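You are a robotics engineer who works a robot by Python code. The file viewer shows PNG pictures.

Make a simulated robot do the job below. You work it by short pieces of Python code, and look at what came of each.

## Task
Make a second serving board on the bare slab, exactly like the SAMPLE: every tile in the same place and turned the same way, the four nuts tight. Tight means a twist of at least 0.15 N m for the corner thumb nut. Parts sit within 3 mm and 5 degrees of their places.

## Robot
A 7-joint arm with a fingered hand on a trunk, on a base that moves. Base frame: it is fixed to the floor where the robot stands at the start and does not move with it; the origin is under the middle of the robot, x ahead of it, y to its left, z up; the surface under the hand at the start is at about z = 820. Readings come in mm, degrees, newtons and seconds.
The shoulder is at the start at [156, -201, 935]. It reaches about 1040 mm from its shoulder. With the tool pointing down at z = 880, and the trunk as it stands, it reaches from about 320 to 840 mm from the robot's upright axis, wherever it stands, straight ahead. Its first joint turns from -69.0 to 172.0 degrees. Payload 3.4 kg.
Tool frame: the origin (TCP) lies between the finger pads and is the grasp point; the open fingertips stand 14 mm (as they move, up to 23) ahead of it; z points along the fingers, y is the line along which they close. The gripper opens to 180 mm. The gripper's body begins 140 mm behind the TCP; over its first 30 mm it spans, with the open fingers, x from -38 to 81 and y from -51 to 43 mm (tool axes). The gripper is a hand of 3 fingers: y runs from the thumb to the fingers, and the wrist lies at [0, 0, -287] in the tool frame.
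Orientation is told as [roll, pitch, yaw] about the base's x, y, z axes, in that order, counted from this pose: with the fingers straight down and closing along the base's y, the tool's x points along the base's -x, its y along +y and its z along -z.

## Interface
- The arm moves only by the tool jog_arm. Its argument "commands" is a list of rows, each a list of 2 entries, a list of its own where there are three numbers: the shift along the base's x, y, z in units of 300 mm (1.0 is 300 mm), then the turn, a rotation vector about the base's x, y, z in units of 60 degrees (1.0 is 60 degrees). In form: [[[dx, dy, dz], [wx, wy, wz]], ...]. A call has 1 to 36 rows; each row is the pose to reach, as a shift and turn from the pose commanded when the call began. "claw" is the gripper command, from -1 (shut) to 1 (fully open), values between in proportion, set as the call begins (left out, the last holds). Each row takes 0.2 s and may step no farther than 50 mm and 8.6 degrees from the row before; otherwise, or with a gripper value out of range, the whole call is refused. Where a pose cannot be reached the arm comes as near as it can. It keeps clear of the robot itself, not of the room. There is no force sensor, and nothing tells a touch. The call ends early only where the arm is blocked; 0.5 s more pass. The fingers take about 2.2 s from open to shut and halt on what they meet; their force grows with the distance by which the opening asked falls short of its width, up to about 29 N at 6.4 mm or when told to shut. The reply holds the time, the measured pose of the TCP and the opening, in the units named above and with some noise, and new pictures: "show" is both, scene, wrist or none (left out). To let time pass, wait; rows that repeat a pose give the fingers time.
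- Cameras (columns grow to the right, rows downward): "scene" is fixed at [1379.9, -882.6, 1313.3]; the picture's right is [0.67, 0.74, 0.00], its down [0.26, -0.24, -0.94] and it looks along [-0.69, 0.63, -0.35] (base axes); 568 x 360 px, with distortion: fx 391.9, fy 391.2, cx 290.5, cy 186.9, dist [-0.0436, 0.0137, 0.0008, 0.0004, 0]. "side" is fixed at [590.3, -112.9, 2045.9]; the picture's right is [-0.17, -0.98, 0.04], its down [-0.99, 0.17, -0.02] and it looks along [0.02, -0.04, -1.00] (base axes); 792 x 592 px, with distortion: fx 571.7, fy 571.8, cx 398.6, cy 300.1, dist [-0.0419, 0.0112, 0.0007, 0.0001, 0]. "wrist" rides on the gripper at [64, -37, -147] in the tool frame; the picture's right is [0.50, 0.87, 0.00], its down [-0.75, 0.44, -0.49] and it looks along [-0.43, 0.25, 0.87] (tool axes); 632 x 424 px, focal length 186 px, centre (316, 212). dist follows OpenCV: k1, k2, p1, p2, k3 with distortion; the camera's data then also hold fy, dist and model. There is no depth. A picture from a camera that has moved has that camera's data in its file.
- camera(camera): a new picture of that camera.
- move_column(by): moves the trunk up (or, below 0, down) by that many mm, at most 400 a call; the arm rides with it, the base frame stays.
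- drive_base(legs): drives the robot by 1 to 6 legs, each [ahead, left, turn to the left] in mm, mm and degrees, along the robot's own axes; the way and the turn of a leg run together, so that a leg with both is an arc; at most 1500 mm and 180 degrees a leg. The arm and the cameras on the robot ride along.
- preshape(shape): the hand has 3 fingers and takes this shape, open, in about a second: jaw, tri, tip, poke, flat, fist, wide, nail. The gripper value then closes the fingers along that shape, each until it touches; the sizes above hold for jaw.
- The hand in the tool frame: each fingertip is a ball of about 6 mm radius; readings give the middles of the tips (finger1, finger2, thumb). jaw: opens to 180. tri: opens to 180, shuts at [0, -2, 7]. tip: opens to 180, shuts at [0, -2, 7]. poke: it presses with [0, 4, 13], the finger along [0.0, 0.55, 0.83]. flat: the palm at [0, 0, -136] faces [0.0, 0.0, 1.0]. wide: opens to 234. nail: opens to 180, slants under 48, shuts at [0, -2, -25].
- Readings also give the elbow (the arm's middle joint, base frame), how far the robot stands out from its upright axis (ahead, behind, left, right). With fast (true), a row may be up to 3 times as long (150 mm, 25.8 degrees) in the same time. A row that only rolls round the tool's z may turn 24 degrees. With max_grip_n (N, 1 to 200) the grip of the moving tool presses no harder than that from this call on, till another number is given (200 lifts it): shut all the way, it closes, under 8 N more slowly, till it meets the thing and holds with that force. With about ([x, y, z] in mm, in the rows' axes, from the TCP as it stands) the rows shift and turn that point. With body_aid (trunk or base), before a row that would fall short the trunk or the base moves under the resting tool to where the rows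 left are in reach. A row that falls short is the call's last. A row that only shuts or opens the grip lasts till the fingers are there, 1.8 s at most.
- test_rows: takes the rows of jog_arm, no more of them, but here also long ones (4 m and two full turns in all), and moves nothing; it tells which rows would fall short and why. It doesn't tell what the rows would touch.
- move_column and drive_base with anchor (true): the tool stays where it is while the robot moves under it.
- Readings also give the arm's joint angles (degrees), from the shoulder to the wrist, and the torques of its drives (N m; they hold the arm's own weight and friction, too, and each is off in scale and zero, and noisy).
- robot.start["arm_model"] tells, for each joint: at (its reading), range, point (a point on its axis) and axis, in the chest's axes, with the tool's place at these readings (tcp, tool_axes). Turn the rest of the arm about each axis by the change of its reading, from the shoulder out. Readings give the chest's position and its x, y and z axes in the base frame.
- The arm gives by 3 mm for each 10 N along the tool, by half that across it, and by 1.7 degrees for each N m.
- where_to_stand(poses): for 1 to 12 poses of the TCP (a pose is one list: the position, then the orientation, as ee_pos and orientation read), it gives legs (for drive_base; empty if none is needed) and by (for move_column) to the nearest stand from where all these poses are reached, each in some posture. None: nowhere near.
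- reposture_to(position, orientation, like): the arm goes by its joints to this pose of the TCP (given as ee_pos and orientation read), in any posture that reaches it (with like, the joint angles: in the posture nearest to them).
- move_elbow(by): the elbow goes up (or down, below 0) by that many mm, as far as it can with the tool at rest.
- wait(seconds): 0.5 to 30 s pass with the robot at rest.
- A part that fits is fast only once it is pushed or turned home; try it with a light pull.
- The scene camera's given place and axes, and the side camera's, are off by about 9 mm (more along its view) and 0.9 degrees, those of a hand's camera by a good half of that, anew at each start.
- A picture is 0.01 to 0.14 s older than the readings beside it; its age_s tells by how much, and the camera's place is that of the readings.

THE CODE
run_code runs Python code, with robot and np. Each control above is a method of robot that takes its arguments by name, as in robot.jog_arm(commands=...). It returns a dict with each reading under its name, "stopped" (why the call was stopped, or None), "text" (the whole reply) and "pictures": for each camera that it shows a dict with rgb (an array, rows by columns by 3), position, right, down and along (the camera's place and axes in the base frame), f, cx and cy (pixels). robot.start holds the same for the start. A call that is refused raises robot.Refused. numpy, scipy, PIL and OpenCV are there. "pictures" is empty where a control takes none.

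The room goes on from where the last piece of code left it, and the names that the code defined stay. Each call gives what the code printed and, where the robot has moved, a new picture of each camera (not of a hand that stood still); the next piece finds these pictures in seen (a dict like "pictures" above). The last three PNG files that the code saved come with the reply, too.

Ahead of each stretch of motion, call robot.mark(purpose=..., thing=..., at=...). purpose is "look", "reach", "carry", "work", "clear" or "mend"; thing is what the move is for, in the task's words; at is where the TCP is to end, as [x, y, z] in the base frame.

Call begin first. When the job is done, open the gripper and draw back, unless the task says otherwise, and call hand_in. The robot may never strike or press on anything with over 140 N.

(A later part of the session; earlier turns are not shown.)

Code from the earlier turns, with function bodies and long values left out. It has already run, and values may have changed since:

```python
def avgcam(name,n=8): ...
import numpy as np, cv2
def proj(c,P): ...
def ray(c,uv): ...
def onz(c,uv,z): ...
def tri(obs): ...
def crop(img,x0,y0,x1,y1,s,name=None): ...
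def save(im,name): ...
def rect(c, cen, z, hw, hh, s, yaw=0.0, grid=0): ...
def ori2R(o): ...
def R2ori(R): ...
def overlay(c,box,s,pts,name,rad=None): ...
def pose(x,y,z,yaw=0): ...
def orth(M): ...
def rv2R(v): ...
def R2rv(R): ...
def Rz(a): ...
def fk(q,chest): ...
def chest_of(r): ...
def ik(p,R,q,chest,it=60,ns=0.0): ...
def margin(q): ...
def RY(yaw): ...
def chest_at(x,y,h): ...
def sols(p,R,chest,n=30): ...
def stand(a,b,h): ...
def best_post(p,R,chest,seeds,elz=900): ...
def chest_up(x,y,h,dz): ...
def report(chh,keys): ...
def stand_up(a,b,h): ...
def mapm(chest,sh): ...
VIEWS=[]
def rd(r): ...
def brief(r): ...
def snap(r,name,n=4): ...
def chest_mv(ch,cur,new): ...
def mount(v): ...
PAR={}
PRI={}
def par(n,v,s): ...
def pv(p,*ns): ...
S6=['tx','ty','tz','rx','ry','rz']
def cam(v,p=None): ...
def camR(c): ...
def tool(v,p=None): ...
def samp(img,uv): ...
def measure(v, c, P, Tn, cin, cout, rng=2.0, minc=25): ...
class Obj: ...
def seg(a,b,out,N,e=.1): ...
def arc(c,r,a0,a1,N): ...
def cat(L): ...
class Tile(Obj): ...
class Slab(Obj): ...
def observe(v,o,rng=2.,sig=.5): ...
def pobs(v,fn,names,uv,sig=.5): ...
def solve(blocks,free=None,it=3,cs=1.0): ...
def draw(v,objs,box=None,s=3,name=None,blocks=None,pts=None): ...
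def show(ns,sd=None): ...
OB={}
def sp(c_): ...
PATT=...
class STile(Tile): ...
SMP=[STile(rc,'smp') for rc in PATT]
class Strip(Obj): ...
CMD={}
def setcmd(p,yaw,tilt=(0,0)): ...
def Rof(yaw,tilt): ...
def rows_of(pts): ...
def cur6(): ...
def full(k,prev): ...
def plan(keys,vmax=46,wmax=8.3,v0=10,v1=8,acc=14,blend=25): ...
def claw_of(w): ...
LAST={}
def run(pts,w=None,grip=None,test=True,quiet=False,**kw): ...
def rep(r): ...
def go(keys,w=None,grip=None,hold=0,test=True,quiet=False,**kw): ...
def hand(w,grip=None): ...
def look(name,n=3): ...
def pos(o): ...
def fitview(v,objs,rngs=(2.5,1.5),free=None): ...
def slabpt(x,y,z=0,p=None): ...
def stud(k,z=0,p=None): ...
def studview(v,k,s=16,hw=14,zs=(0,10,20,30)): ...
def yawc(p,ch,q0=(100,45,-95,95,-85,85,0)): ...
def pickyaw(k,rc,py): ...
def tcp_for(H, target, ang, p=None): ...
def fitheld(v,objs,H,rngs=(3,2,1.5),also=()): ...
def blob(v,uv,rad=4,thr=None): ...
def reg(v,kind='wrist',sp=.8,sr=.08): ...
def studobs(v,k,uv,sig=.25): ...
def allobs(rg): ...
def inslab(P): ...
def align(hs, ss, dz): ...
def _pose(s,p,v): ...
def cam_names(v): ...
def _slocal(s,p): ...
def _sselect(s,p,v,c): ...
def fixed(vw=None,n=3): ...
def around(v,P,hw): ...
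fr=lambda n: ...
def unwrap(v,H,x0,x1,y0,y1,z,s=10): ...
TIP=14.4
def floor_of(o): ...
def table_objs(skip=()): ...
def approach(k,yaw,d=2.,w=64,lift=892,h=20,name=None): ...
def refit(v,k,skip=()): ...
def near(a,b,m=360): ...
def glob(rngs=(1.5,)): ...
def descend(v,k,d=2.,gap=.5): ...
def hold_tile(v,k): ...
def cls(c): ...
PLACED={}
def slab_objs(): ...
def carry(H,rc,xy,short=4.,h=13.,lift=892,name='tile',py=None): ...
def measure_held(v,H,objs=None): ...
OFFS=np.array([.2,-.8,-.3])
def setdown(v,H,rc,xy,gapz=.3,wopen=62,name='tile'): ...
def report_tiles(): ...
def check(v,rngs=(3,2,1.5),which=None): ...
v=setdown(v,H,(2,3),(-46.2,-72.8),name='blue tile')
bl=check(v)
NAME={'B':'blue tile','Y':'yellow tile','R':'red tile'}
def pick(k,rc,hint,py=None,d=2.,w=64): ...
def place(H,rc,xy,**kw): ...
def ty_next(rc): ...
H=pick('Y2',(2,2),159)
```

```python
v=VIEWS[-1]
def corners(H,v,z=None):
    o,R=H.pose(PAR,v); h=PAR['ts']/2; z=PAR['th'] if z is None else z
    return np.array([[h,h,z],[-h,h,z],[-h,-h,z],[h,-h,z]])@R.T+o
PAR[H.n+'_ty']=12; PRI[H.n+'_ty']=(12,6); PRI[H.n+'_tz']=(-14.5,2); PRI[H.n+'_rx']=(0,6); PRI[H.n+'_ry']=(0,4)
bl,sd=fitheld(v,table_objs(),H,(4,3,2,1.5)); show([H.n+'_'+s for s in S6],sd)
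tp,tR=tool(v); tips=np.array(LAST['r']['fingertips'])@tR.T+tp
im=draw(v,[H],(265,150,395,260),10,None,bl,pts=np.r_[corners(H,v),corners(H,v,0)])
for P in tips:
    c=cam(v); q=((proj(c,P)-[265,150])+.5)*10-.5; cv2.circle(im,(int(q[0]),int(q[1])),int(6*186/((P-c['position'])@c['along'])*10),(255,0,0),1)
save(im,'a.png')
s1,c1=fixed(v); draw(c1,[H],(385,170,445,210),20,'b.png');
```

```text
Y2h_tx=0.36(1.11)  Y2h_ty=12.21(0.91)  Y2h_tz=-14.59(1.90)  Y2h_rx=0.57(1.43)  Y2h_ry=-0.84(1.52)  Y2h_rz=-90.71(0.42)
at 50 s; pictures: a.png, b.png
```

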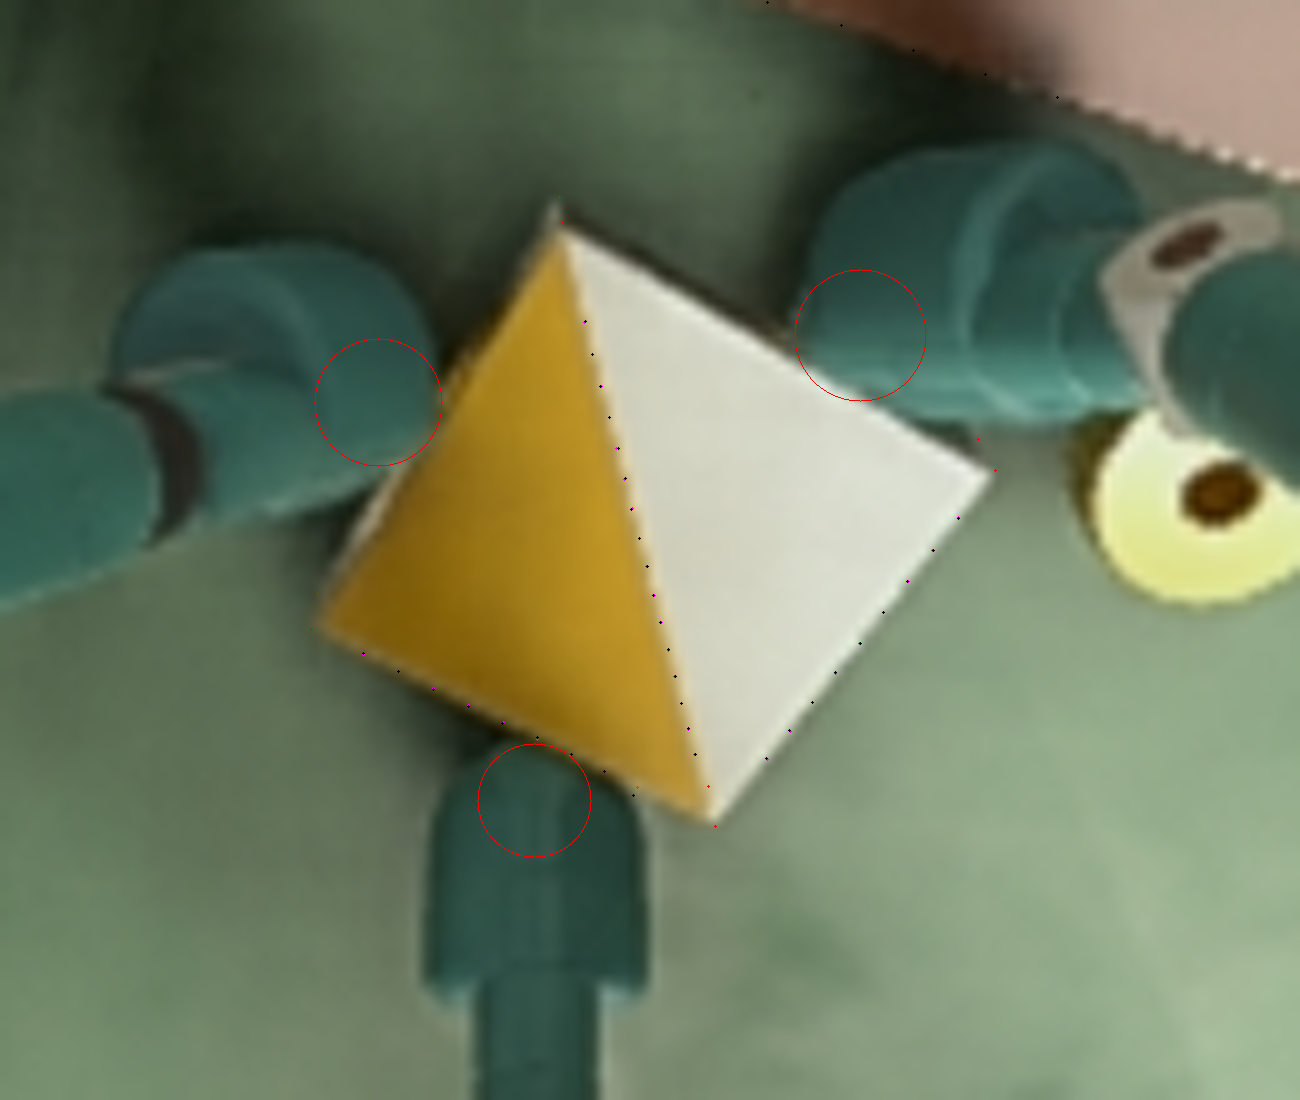

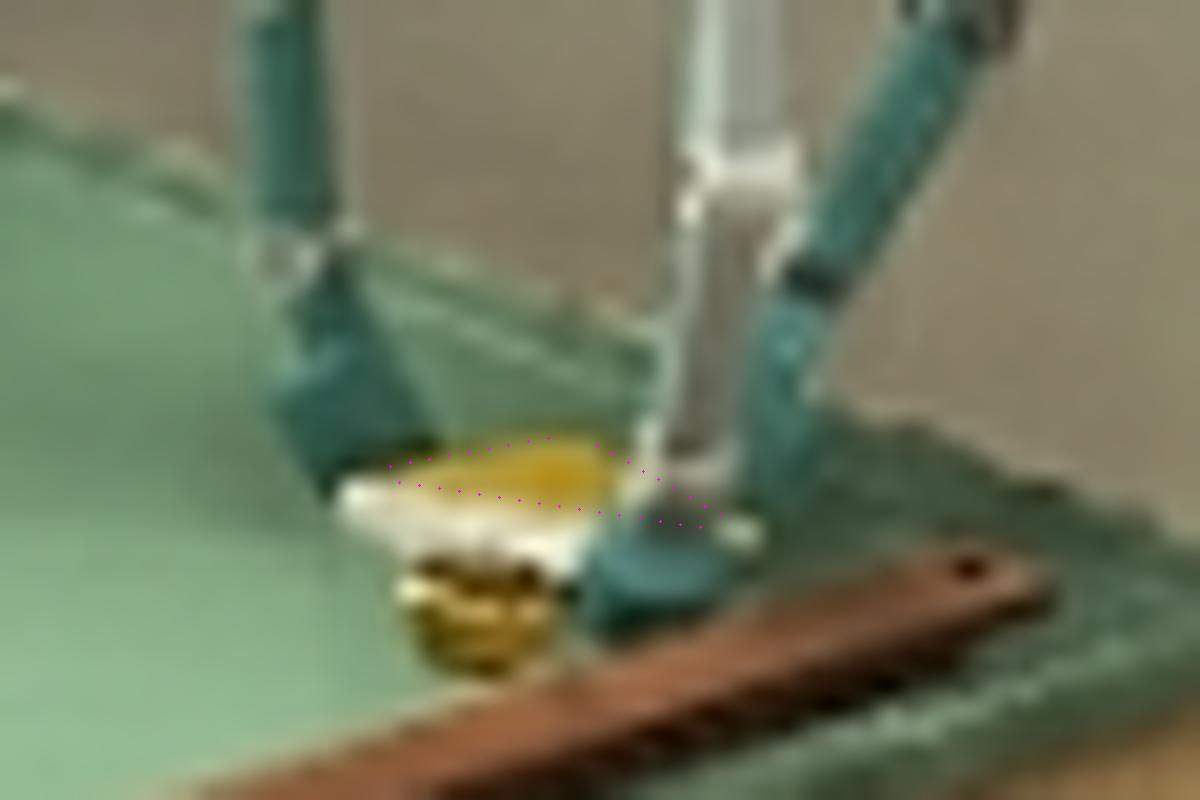

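```python
robot.mark(purpose='carry',thing='yellow tile',at=[float(x) for x in slabpt(-47,-13,14.6)])
p=CMD['p'].copy(); yw=CMD['yaw']
r=run([np.r_[p+[0,0,dz],yw,0,0] for dz in (2,5,9)]); print(r['fingertips'])
v=look('Y2l',2)
bl,sd=fitheld(v,table_objs(),H,(4,3,2,1.5)); show([H.n+'_'+s for s in S6],sd)
draw(v,[H],(265,150,395,260),7,'a.png',bl)
s1,c1=fixed(v); draw(c1,[H],(385,170,445,210),14,'b.png');
```

```text
t 51.5 cmd [784.8 255.8 848.  158.3   0.    0. ] err [ 0.2 -1.   0.3] [0.04 0.09 0.29] w 20.7 q [ 94 -10 -92  30 -90  88 -39] tau [38.45, -0.1, 4.59, 1.63, 0.75, 0.02, -0.2]
[[24.9, 11.7, 6.3], [-25.9, 12.9, 6.3], [-0.5, -0.8, 5.1]]
Y2h_tx=0.36  Y2h_ty=12.21  Y2h_tz=-14.59  Y2h_rx=0.57  Y2h_ry=-0.84  Y2h_rz=-90.71
at 51 s; pictures: scene, wrist, side, a.png, b.png
```

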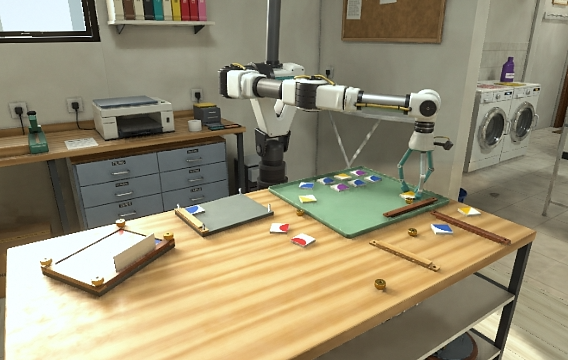

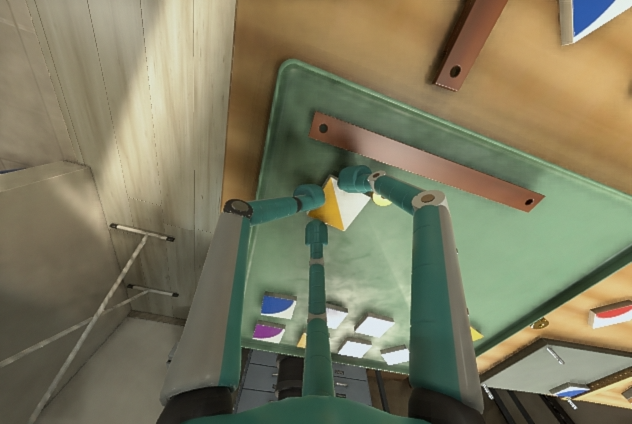

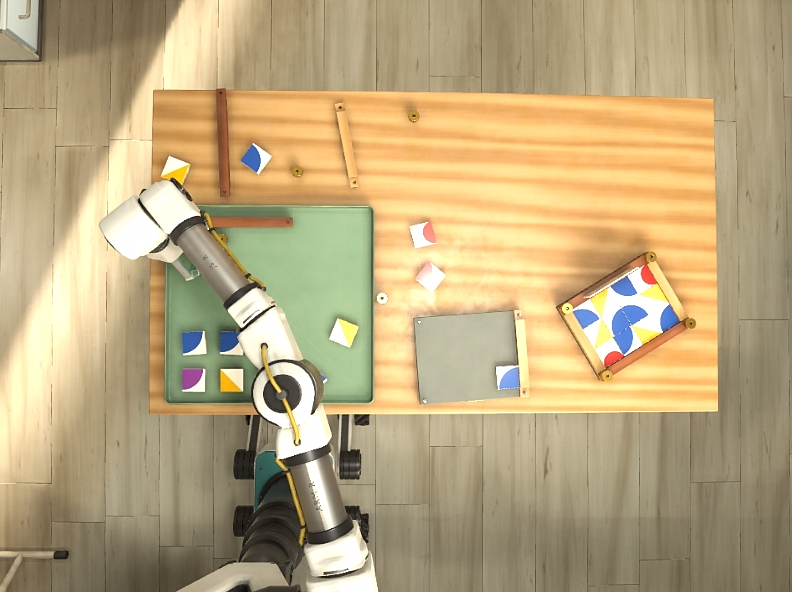

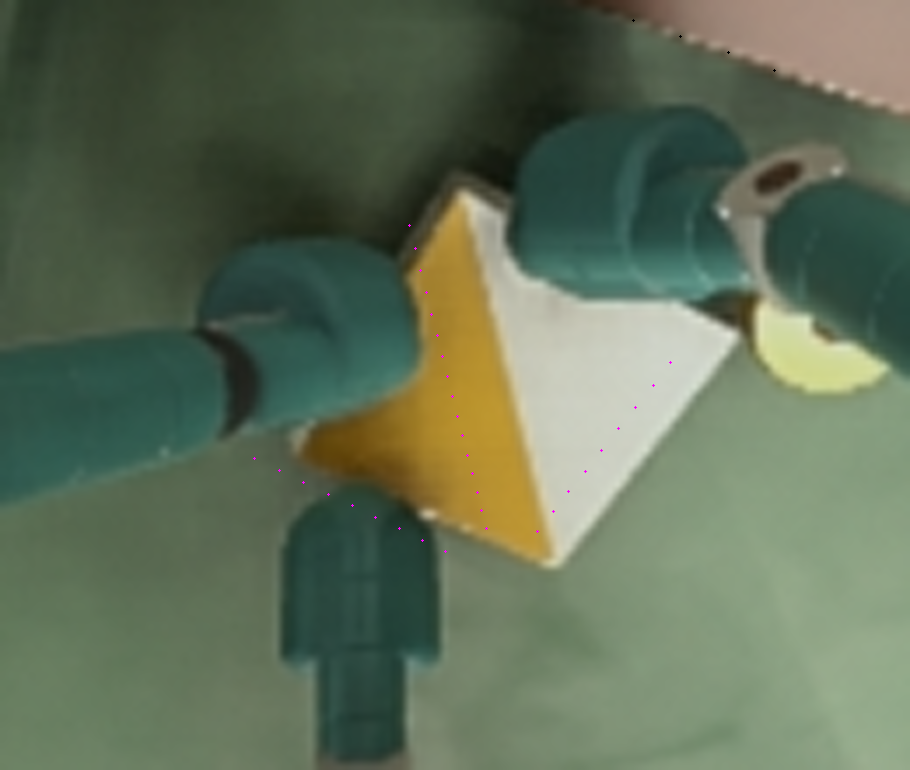

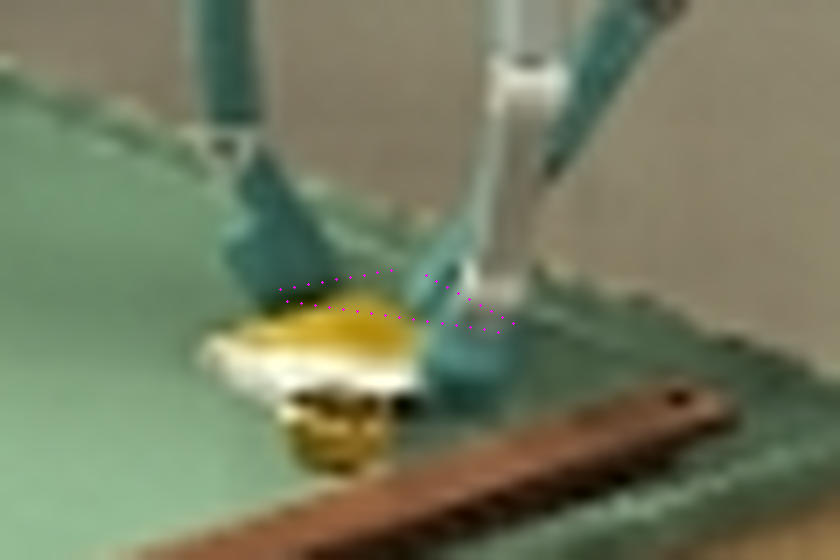

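```python
v=VIEWS[-1]; tp,tR=tool(v); P=tp+Rz(158.3)@[0,21,0]
OB['Y2']=Tile('Y2b','Y',P[0],P[1],68,['zt','ztray'],sig=3)
bl,sd=fitview(v,table_objs(),(4,3,2,1.5),free=lambda n:n.startswith('Y2b_')); print(((pos(OB['Y2'])-tp)@Rz(158.3)).round(1),pos(OB['Y2']),PAR['Y2b_a'])
def U(a): return np.array([np.cos(np.radians(a)),np.sin(np.radians(a)),0])
FD=210.   # free face lies at yaw+FD (finger2 is the finger behind)
def approach(k,yaw,d=4.,w=64,lift=892,h=20,name=None,purpose='reach'):
    o=OB[k]; c=pos(o)-U(yaw+FD)*d; z=floor_of(o)+TIP+h; p=CMD['p']
    robot.mark(purpose=purpose,thing=name or 'tile',at=[float(c[0]),float(c[1]),float(z-h)])
    run(plan([[p[0],p[1],lift],[c[0],c[1],lift,yaw],[c[0],c[1],z,yaw]],v0=8,acc=12,v1=5,blend=30),w=w)
    return look(k+'pre')
def descend(v,k,d=4.,gap=.1):
    o=OB[k]; tp,tR=tool(v); ya=near(R2ori(tR)[2],CMD['yaw']); yaw=near(PAR[o.n+'_a']-FD,ya,90)
    tg=pos(o)-U(yaw+FD)*d+[0,0,TIP+gap]
    c=CMD['p']+tg-tp; yw=CMD['yaw']+yaw-ya; print('shift',(tg-tp).round(2),'turn %.2f'%(yaw-ya))
    z0=CMD['p'][2]; dz=z0-c[2]
    return run([np.r_[c[0],c[1],z0-dz*f,yw,0,0] for f in (.15,.45,.72,.9,1)])
def pickyaw(k,rc,hint,fd=None):
    sa=PAR['slab_a']; fd=sa+270 if fd is None else fd
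    return near(fd-FD+PAR[OB[k].n+'_a']-(sa+PATT[rc][1]),hint)
yaw=pickyaw('Y3',(2,2),200); print(yaw)
v=approach('Y3',yaw,name='yellow tile'); bl=refit(v,'Y3')
descend(v,'Y3')
v=look('Y3dn',2); refit(v,'Y3'); print('height %.2f'%(tool(v)[0][2]-floor_of(OB['Y3'])),LAST['r']['fingertips'])
```

```text
[  0.5  23.6 -24.7] [777.11099154 234.61747102 823.9335212 ] 68.84002751050852
207.71449194027508
t 54.7 cmd [557.9 -29.6 858.3 207.7   0.    0. ] err [-0.9 -0.8 -2.6] [ 0.27 -0.08 -0.21] w 64.5 q [ 96  50 -92 104 -91  88 -73] tau [27.41, 0.32, 8.18, 1.48, 0.85, 0.03, -0.18]
tool-cmd [ 0.15 -1.41 -1.32] yaw -0.17 moved [ 0.37 -0.66  0.05] sd z 0.07 n 43
shift [  0.22   0.76 -18.58] turn 0.22
t 56.1 cmd [558.2 -28.8 839.8 207.9   0.    0. ] err [-0.5  0.  -0.9] [0.22 0.01 0.16] w 64.5 q [ 94  50 -93 104 -92  86 -74] tau [27.15, 0.04, 8.27, 2.12, 0.71, 0.01, -0.21]
tool-cmd [0.35 0.01 0.01] yaw 0.08 moved [ 0.02 -0.05 -0.07] sd z 0.06 n 43
height 15.83 [[33.8, 19.2, 6.9], [-34.3, 18.7, 7.2], [0.3, -38.4, 7.7]]
at 56 s; pictures: scene, wrist, side
```

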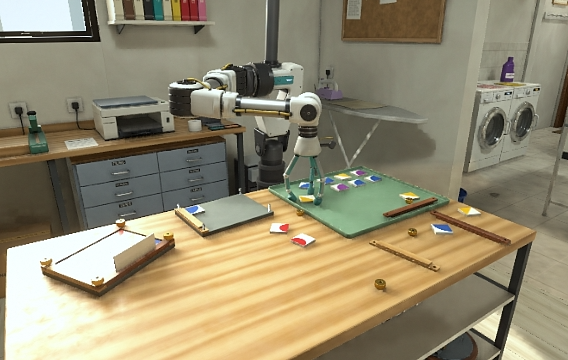

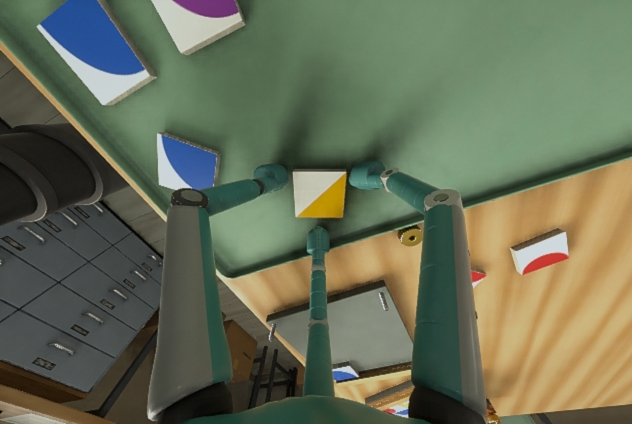

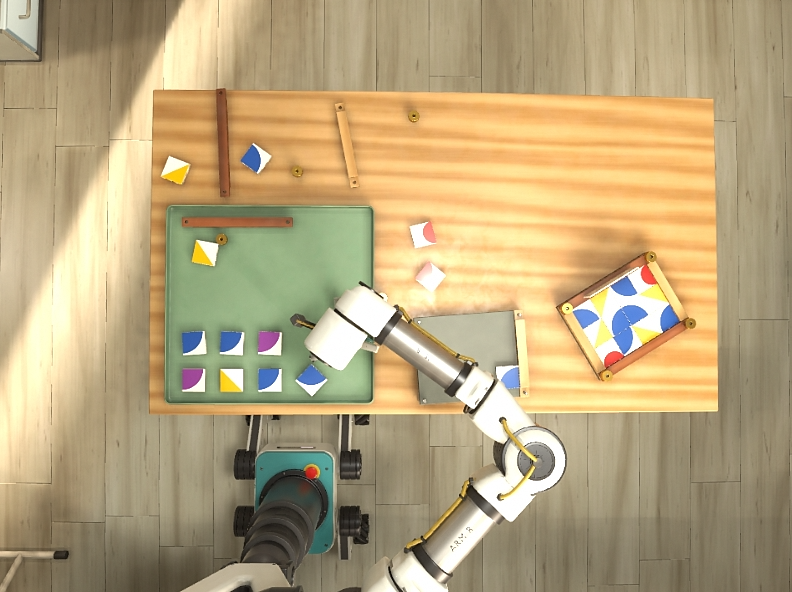

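```python
p=CMD['p'].copy(); run([np.r_[p+[0,0,-1.6],CMD['yaw'],0,0]])
r=hand(0,8)
v=look('Y3gr',2); fitview(v,table_objs(['Y3'])); print('grip height %.2f'%(tool(v)[0][2]-floor_of(OB['Y3'])))
def grabfit(v,k):
    H=hold_tile(v,k)
    for s,val,sg in(('tz',PAR[H.n+'_tz']+.3,.6),('rx',0,1.5),('ry',0,1.5)): PRI[H.n+'_'+s]=(val,sg)
    show([H.n+'_'+s for s in S6])
    bl,sd=fitheld(v,table_objs([k]),H,(6,4,3,2,1.5)); show([H.n+'_'+s for s in S6],sd)
    tp,tR=tool(v); tips=np.array(v['r']['fingertips'])@tR.T+tp; o,R=H.pose(PAR,v)
    print('tips in tile frame',((tips-o)@R).round(1).tolist())
    im=draw(v,[H],(255,140,385,260),7,None,bl,pts=corners(H,v))
    for P in tips:
        c=cam(v); q=((proj(c,P)-[255,140])+.5)*7-.5; cv2.circle(im,(int(q[0]),int(q[1])),int(6*186/((P-c['position'])@c['along'])*7),(255,0,0),1)
    save(im,'g.png'); return H
H=grabfit(v,'Y3')
```

```text
t 56.7 cmd [558.2 -28.8 838.2 207.9   0.    0. ] err [-0.4  0.   0.3] [ 0.27 -0.08  0.16] w 64.5 q [ 94  50 -93 104 -92  86 -74] tau [27.31, 0.91, 8.23, 1.56, 0.71, -0.04, -0.27]
t 57.9 cmd [558.2 -28.8 838.2 207.9   0.    0. ] err [-0.6 -0.3  0.5] [ 0.18 -0.13  0.06] w 50.3 q [ 94  50 -93 104 -92  86 -74] tau [27.51, -0.24, 7.94, 1.73, 0.88, -0.03, -0.22]
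[[30.8, 16.4, 7.2], [-21.7, 12.2, 7.0], [0.6, -33.7, 7.3]]
grip height 15.00
Y3h_tx=-3.20  Y3h_ty=-1.32  Y3h_tz=-15.00  Y3h_rx=0.00  Y3h_ry=0.00  Y3h_rz=29.70
Y3h_tx=-3.66(0.28)  Y3h_ty=-1.98(0.18)  Y3h_tz=-14.80(0.47)  Y3h_rx=-0.11(1.19)  Y3h_ry=-0.77(0.87)  Y3h_rz=29.51(0.47)
tips in tile frame [[-14.5, 29.3, 7.9], [29.2, -0.2, 7.4], [-12.9, -29.1, 7.6]]
at 58 s; pictures: scene, wrist, side, g.png
```

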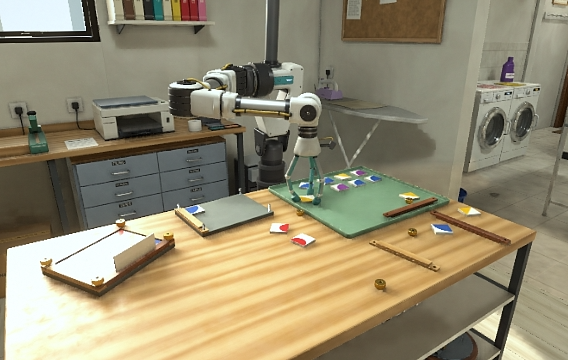

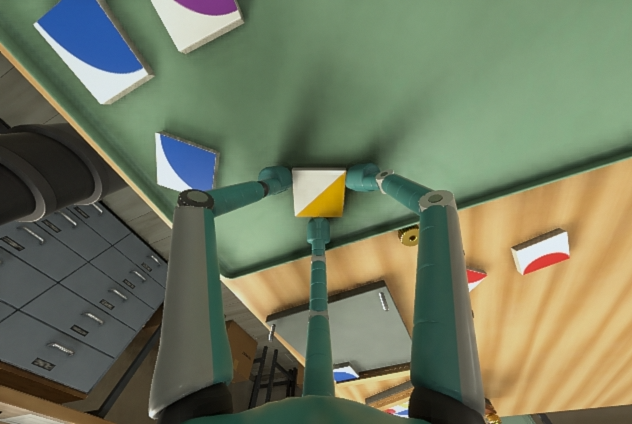

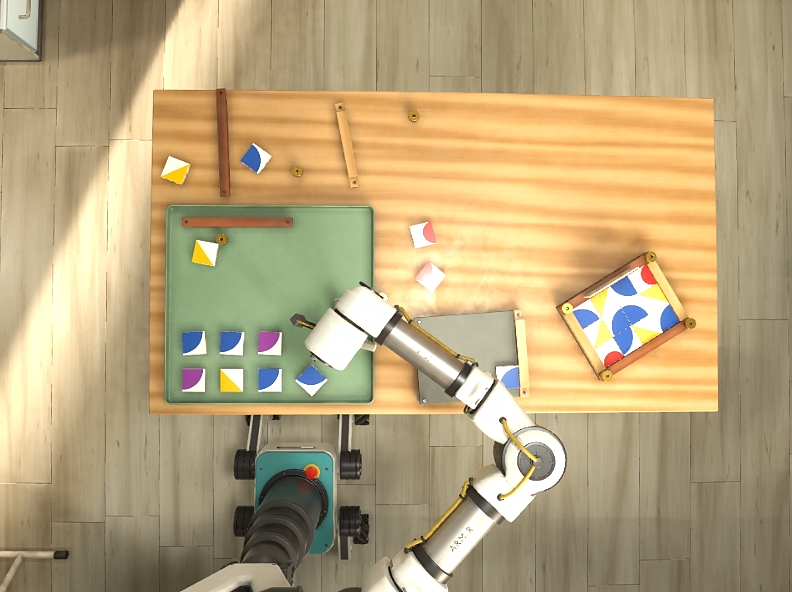

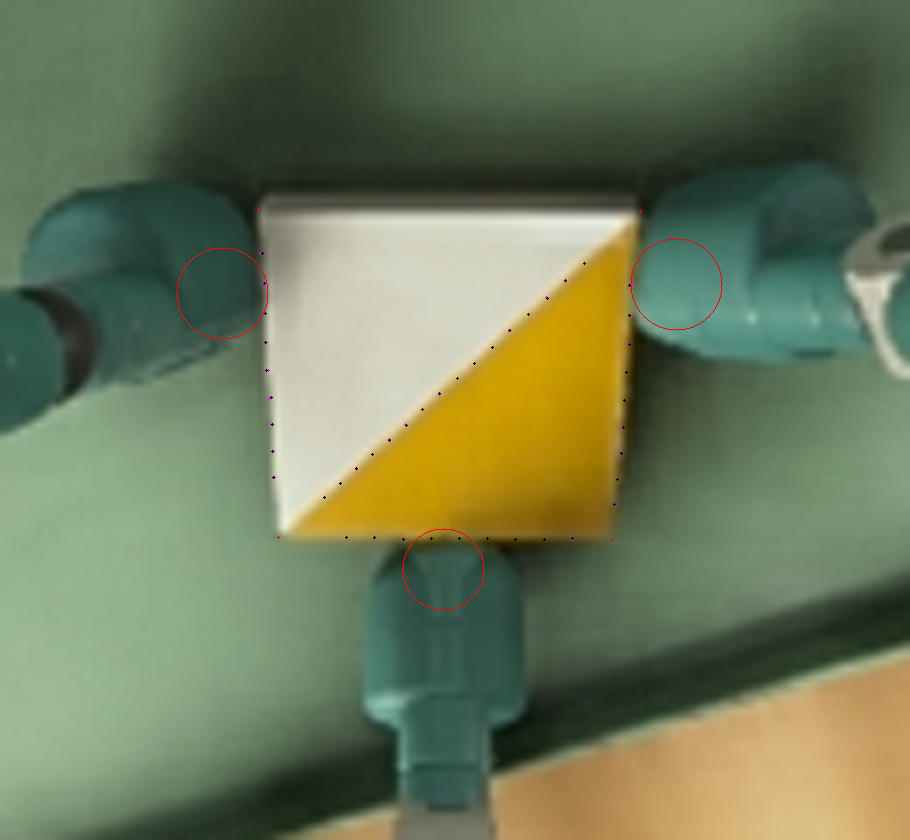

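```python
robot.mark(purpose='carry',thing='yellow tile',at=[float(x) for x in slabpt(-47,-21,14.6)])
p=CMD['p'].copy(); yw=CMD['yaw']
r=run([np.r_[p+[0,0,dz],yw,0,0] for dz in (2,6,12)]); print(r['fingertips'])
v=look('Y3l',2)
bl,sd=fitheld(v,table_objs(['Y3']),H,(3,2,1.5)); show([H.n+'_'+s for s in S6],sd)
draw(v,[H],(255,140,385,260),7,'a.png',bl,pts=corners(H,v));
```

```text
t 59.0 cmd [558.2 -28.8 850.2 207.9   0.    0. ] err [ 0.4  0.1 -1.1] [ 0.27 -0.08  0.16] w 48.9 q [ 95  50 -92 104 -91  87 -74] tau [28.41, -0.12, 8.68, 1.58, 0.94, 0.08, -0.24]
[[27.7, 17.1, 7.2], [-20.6, 10.8, 6.2], [-1.2, -32.1, 7.6]]
Y3h_tx=-4.44(0.32)  Y3h_ty=-2.22(0.21)  Y3h_tz=-14.64(0.51)  Y3h_rx=-0.17(1.40)  Y3h_ry=-0.83(1.14)  Y3h_rz=29.56(0.60)
at 59 s; pictures: scene, wrist, side, a.png
```

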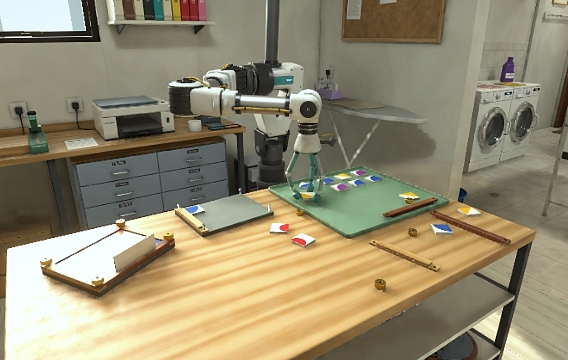

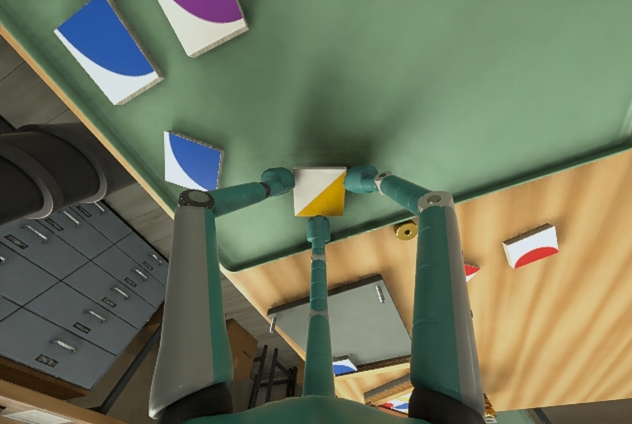

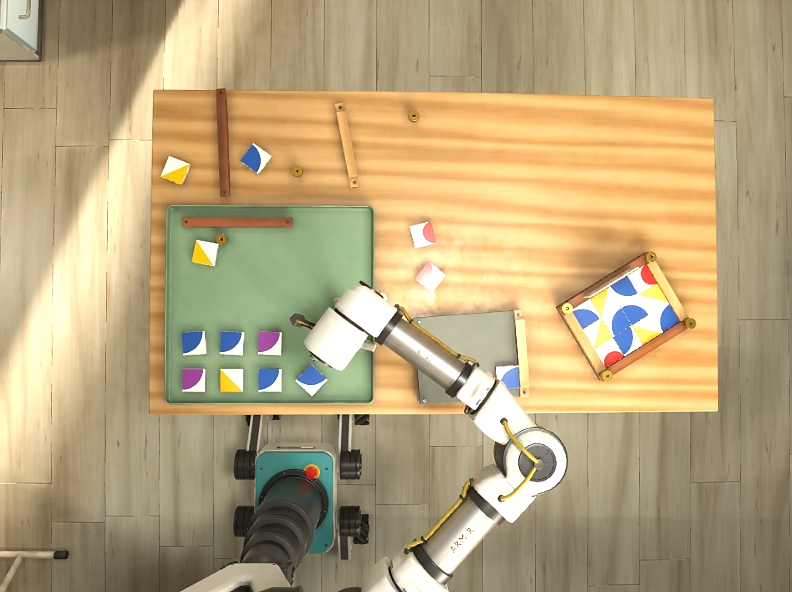

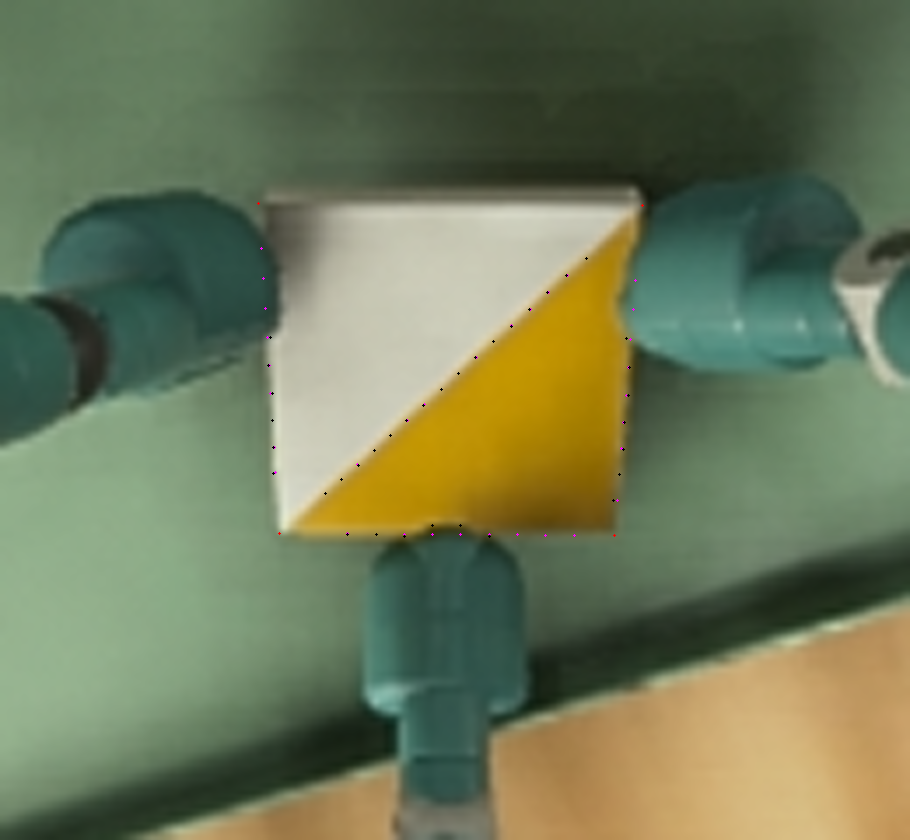

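```python
def carry(H,rc,xy,short=4.,h=13.,lift=892,name='tile',fd=None,hold=0):
    sa=PAR['slab_a']; ang=sa+PATT[rc][1]; fd=sa+270 if fd is None else fd
    tp,yaw=tcp_for(H,slabpt(*xy,0),ang); yaw=near(yaw,fd-FD); assert abs(yaw-fd+FD)<15,yaw
    robot.mark(purpose='carry',thing=name,at=[float(x) for x in tp])
    c=tp-U(fd)*short-OFFS; p=CMD['p']
    run([cur6()]*hold+plan([[p[0],p[1],lift],[c[0],c[1],lift,yaw],[c[0],c[1],c[2]+h,yaw]],v0=4,acc=10,v1=4,blend=30))
    print(LAST['r']['fingertips'])
    return look(H.n)
def setdown(v,H,rc,xy,gapz=.3,wopen=62,name='tile'):
    o,R=H.pose(PAR,v); sa=PAR['slab_a']; da=(PATT[rc][1]+sa-np.degrees(np.arctan2(R[1,0],R[0,0]))+180)%360-180
    tp,tR=tool(v); dz=slabpt(0,0)[2]+max(TIP,min(-PAR[H.n+'_tz'],15.2)-.2)+gapz-tp[2]
    off=(o-tp); q=inslab(tp+Rz(da)@off)
    D=Rz(sa)@[xy[0]-q[0],xy[1]-q[1],0]; fw=U(CMD['yaw']+FD); sl=max(D@fw,0)*fw; lat=D-sl
    p=CMD['p'].copy(); yw=CMD['yaw']+da; print('shift',(D@Rz(sa)).round(2),'dz %.2f turn %.2f'%(dz,da))
    run([np.r_[p+lat+sl*a+[0,0,dz*b],yw,0,0] for a,b in((0,.3),(0,.68),(.2,.93),(.6,1),(1,1))])
    robot.mark(purpose='clear',thing=name,at=[float(CMD['p'][0]),float(CMD['p'][1]),890.])
    hand(wopen)
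    n='T%d%d'%rc; P=slabpt(*xy); PLACED[rc]=Tile(n,PATT[rc][0],P[0],P[1],sa+PATT[rc][1],['zt','sh'],sig=1)
    return look(n)
def place(H,rc,xy,hold=0,fd=None,short=4.,**kw):
    nm=NAME[H.col]
    v=carry(H,rc,xy,name=nm,fd=fd,short=short,hold=hold); bl=measure_held(v,H)
    draw(v,[H]+slab_objs(),(200,60,440,270),4,'h.png',bl,pts=corners(H,v))
    q=inslab(H.pose(PAR,v)[0]); assert np.hypot(*(q[:2]-xy))<short+4 and abs(PAR[H.n+'_tz']+14.5)<1.6
    assert sum(b['ok'].sum() for b in bl if b and b['o'] is H)>20
    v=setdown(v,H,rc,xy,name=nm,**kw); bl=check(v)
    draw(v,slab_objs(),(200,60,440,270),5,'p.png',bl); return v
del OB['Y3']
v=place(H,(2,2),(-46.6,ty_next((2,2))-.4))
```

```text
t 64.6 cmd [ 414.8 -295.5  861.1   54.9    0.     0. ] err [-0.1 -1.2 -0.5] [ 0.03  0.22 -0.11] w 48.7 q [ 95  91 -90 107 -91  89  42] tau [12.2, 0.0, 8.31, 1.82, 0.78, 0.0, -0.21]
[[27.7, 16.3, 7.2], [-20.2, 11.0, 6.5], [-1.2, -32.1, 7.6]]
Y3h_tx=-5.31(0.31)  Y3h_ty=-2.76(0.20)  Y3h_tz=-14.56(0.52)  Y3h_rx=0.06(1.28)  Y3h_ry=-0.31(1.06)  Y3h_rz=30.36(0.64)
tool-cmd [-0.59  0.45 -1.36] sd [np.float64(0.09), np.float64(0.06), np.float64(0.14)]
in slab [-47.53 -21.1   12.02] ang 90.76
shift [ 1.01 -4.13  0.  ] dz -11.87 turn -0.76
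t 66.1 cmd [ 415.4 -299.7  849.2   54.1    0.     0. ] err [ 0.2  0.6 -0.3] [0.01 0.36 0.06] w 49.2 q [ 94  90 -91 106 -91  87  42] tau [12.87, 1.21, 8.42, 1.24, 0.72, 0.18, -0.27]
t 67.5 cmd [ 415.4 -299.7  849.2   54.1    0.     0. ] err [-1.5 -0.3  0.6] [0.01 0.36 0.06] w 62.9 q [ 94  90 -91 106 -91  88  42] tau [12.51, 0.24, 8.28, 1.85, 0.77, 0.1, -0.2]
[[32.8, 17.5, 6.6], [-32.5, 17.7, 7.2], [-0.3, -37.5, 6.8]]
tool-cmd [-0.02  0.59 -0.66] height 15.40
(2, 3) [-47.33 -71.86] 0.42 | (2, 2) [-45.97 -24.61] 0.31 |
at 68 s; pictures: scene, wrist, side, h.png, p.png
```

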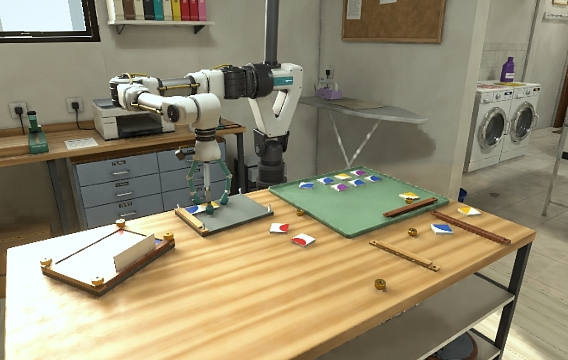

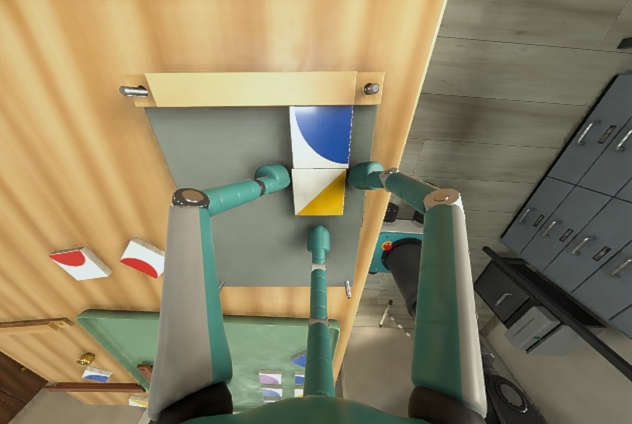

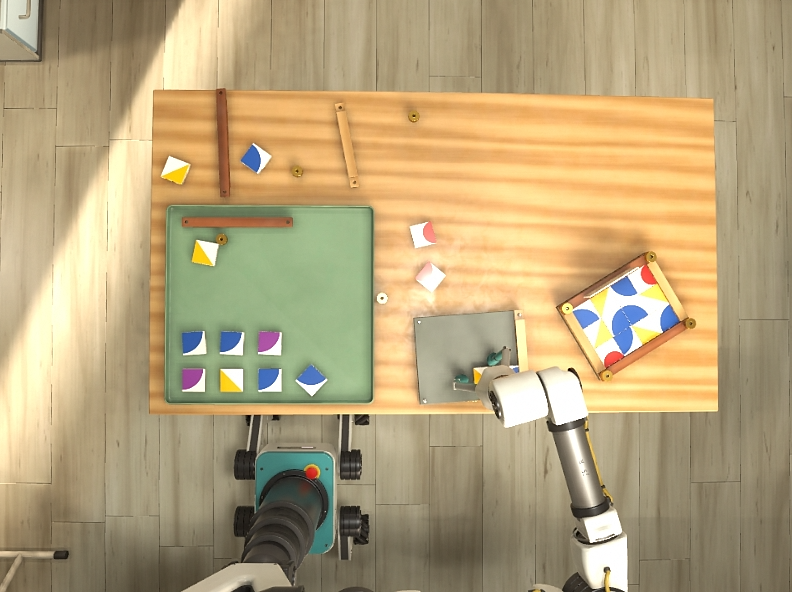

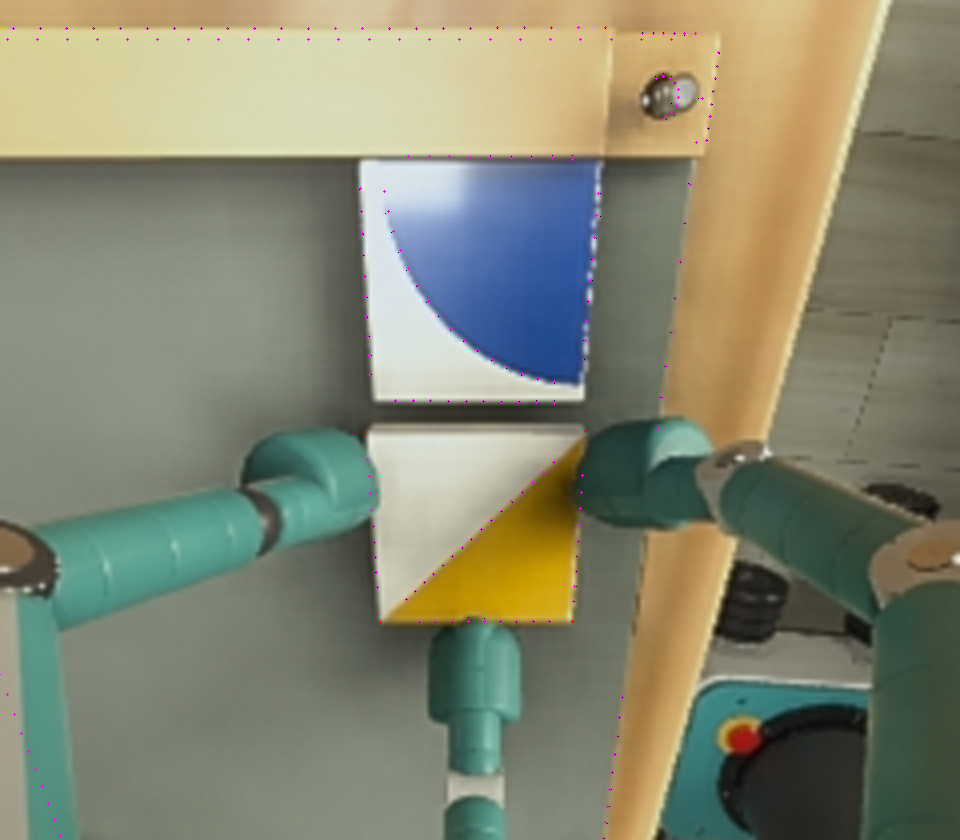

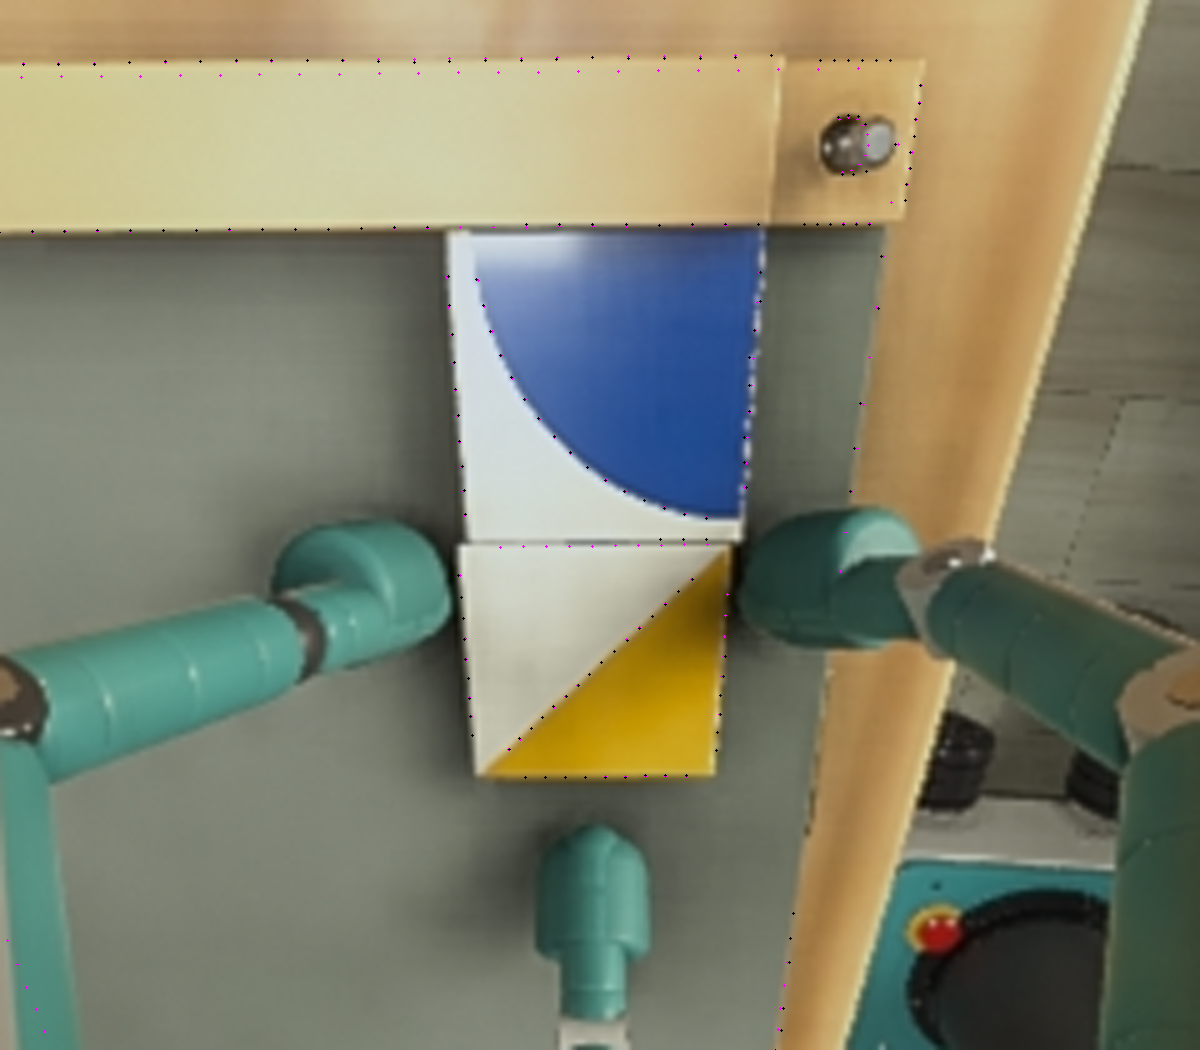

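```python
def close(grip=8,n=4):
    r=run([cur6()]*n,0,grip,test=False); print(r['fingertips']); return r
def pick(k,rc,hint,fd=None,d=4.,w=64,gap=-.6):
    yaw=pickyaw(k,rc,hint,fd); assert abs(yaw-hint)<20,yaw
    v=approach(k,yaw,d=d,w=w,name=NAME[k[0]]); refit(v,k)
    descend(v,k,d=d,gap=gap)
    r=close(); v=look(k+'gr',2); fitview(v,table_objs([k])); print('grip height %.2f'%(tool(v)[0][2]-floor_of(OB[k])))
    H=grabfit(v,k); f=np.array(r['fingertips']); pd=np.linalg.norm((f[0]-f[2])[:2]); print('pinch %.1f'%pd)
    assert 54<pd<59.3 and 19<np.linalg.norm(f[1,:2])<30,'grip looks wrong'
    del OB[k]; return H
H=pick('B4',(2,1),50,d=3)
```

```text
t 71.4 cmd [579.1 212.6 858.3  47.6   0.    0. ] err [-1.1  1.6 -0. ] [0.13 0.15 0.19] w 64.0 q [ 97  16 -93  93 -89  87 109] tau [31.84, 0.34, 8.54, 1.3, 0.7, 0.0, -0.26]
tool-cmd [-0.37  1.31  0.85] yaw 0.15 moved [ 0.26 -0.36  0.06] sd z 0.08 n 42
shift [  0.62  -1.66 -21.45] turn -0.09
t 72.8 cmd [579.7 211.  836.9  47.5   0.    0. ] err [-0.6  0.8  0.4] [0.21 0.08 0.28] w 64.1 q [ 96  17 -94  93 -91  86 108] tau [30.67, -0.2, 7.9, 1.61, 0.76, 0.03, -0.27]
t 74.2 cmd [579.7 211.  836.9  47.5   0.    0. ] err [-0.9  1.3  0.5] [0.21 0.08 0.28] w 52.0 q [ 96  17 -94  93 -91  86 108] tau [30.13, 0.75, 7.44, 1.32, 0.48, 0.14, -0.24]
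[[30.3, 18.5, 7.2], [-21.7, 11.2, 6.6], [0.3, -34.6, 6.0]]
grip height 14.30
B4h_tx=-2.00  B4h_ty=-1.50  B4h_tz=-14.30  B4h_rx=0.00  B4h_ry=0.00  B4h_rz=-60.10
B4h_tx=-5.95(0.25)  B4h_ty=-2.54(0.23)  B4h_tz=-13.65(0.48)  B4h_rx=0.90(0.86)  B4h_ry=-0.82(1.16)  B4h_rz=-58.94(0.54)
tips in tile frame [[-30.5, -9.9, 7.0], [2.6, 30.9, 6.5], [30.5, -11.6, 7.4]]
pinch 61.0
Traceback (most recent call last):
  File "code53", line 12, in <module>
    H=pick('B4',(2,1),50,d=3)
  File "code53", line 10, in pick
    assert 54<pd<59.3 and 19<np.linalg.norm(f[1,:2])<30,'grip looks wrong'
           ^^^^^^^^^^^^^^^^^^^^^^^^^^^^^^^^^^^^^^^^^^^^
AssertionError: grip looks wrong
at 74 s; pictures: scene, wrist, side, g.png
```

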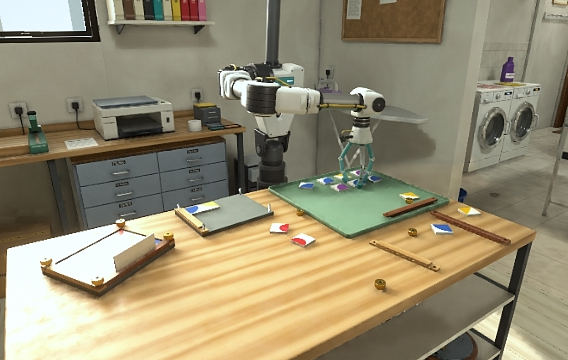

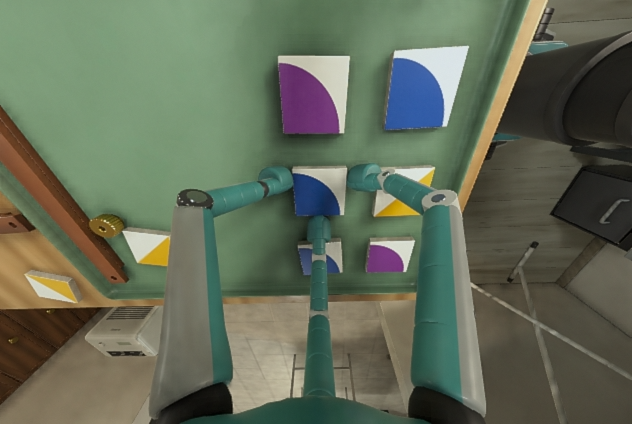

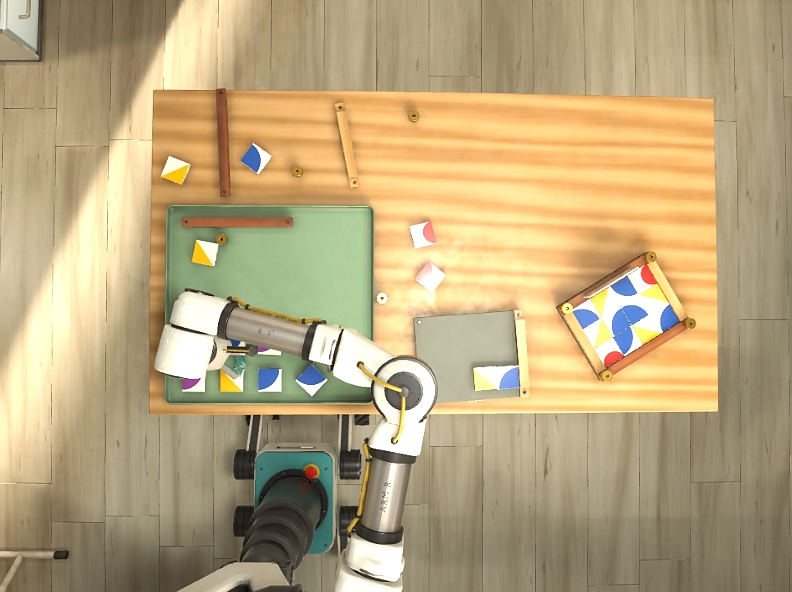

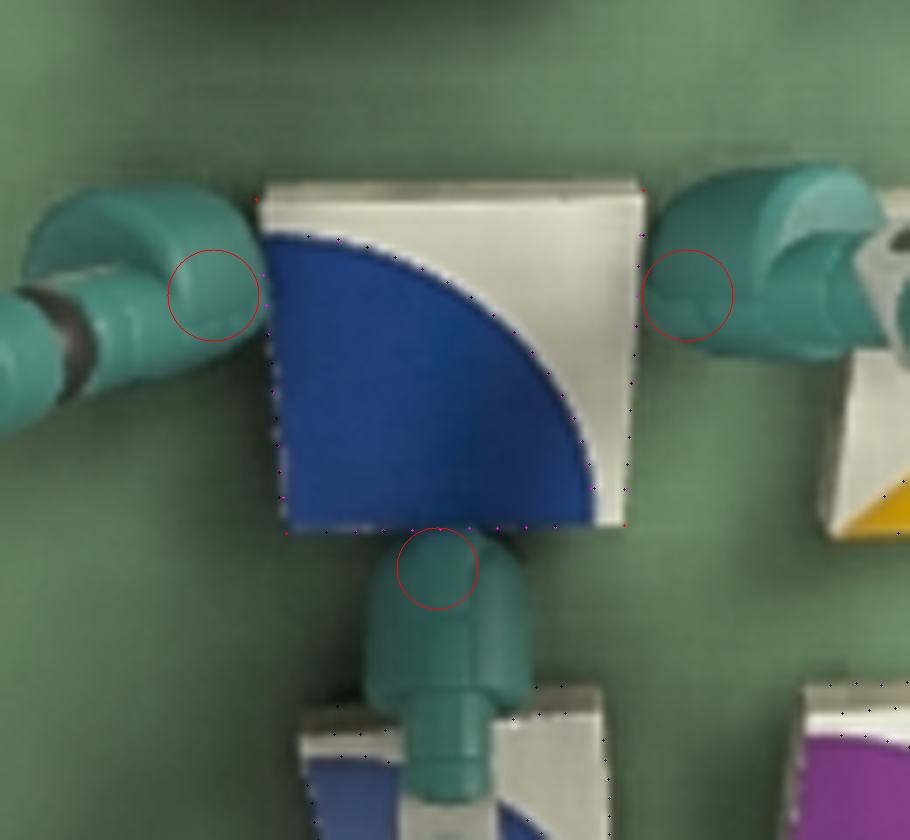

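```python
p=CMD['p'].copy(); r=run([np.r_[p+[0,0,1.2],CMD['yaw'],0,0]]*3,test=False); f=np.array(r['fingertips']); print(f.tolist(),np.linalg.norm((f[0]-f[2])[:2]))
v=look('B4gr',2); fitview(v,table_objs(['B4'])); print('grip height %.2f'%(tool(v)[0][2]-floor_of(OB['B4'])))
H=grabfit(v,'B4')
```

```text
t 75.5 cmd [579.7 211.  838.1  47.5   0.    0. ] err [-0.1  0.4 -0.3] [0.21 0.08 0.28] w 44.5 q [ 96  17 -94  93 -91  86 108] tau [32.08, 0.36, 8.2, 1.27, 0.67, 0.22, -0.19]
[[30.3, 18.5, 7.2], [-7.5, 4.8, 6.9], [0.3, -34.6, 6.0]] 60.98860549315749
grip height 14.65
B4h_tx=-1.89  B4h_ty=-0.28  B4h_tz=-14.65  B4h_rx=0.00  B4h_ry=0.00  B4h_rz=-60.09
B4h_tx=-1.81(3.45)  B4h_ty=-0.39(2.04)  B4h_tz=-14.13(0.53)  B4h_rx=-0.14(1.48)  B4h_ry=0.01(1.50)  B4h_rz=-59.58(1.46)
tips in tile frame [[-30.7, -15.0, 6.9], [0.2, 10.6, 7.3], [30.3, -16.0, 8.1]]
at 75 s; pictures: scene, wrist, side, g.png
```

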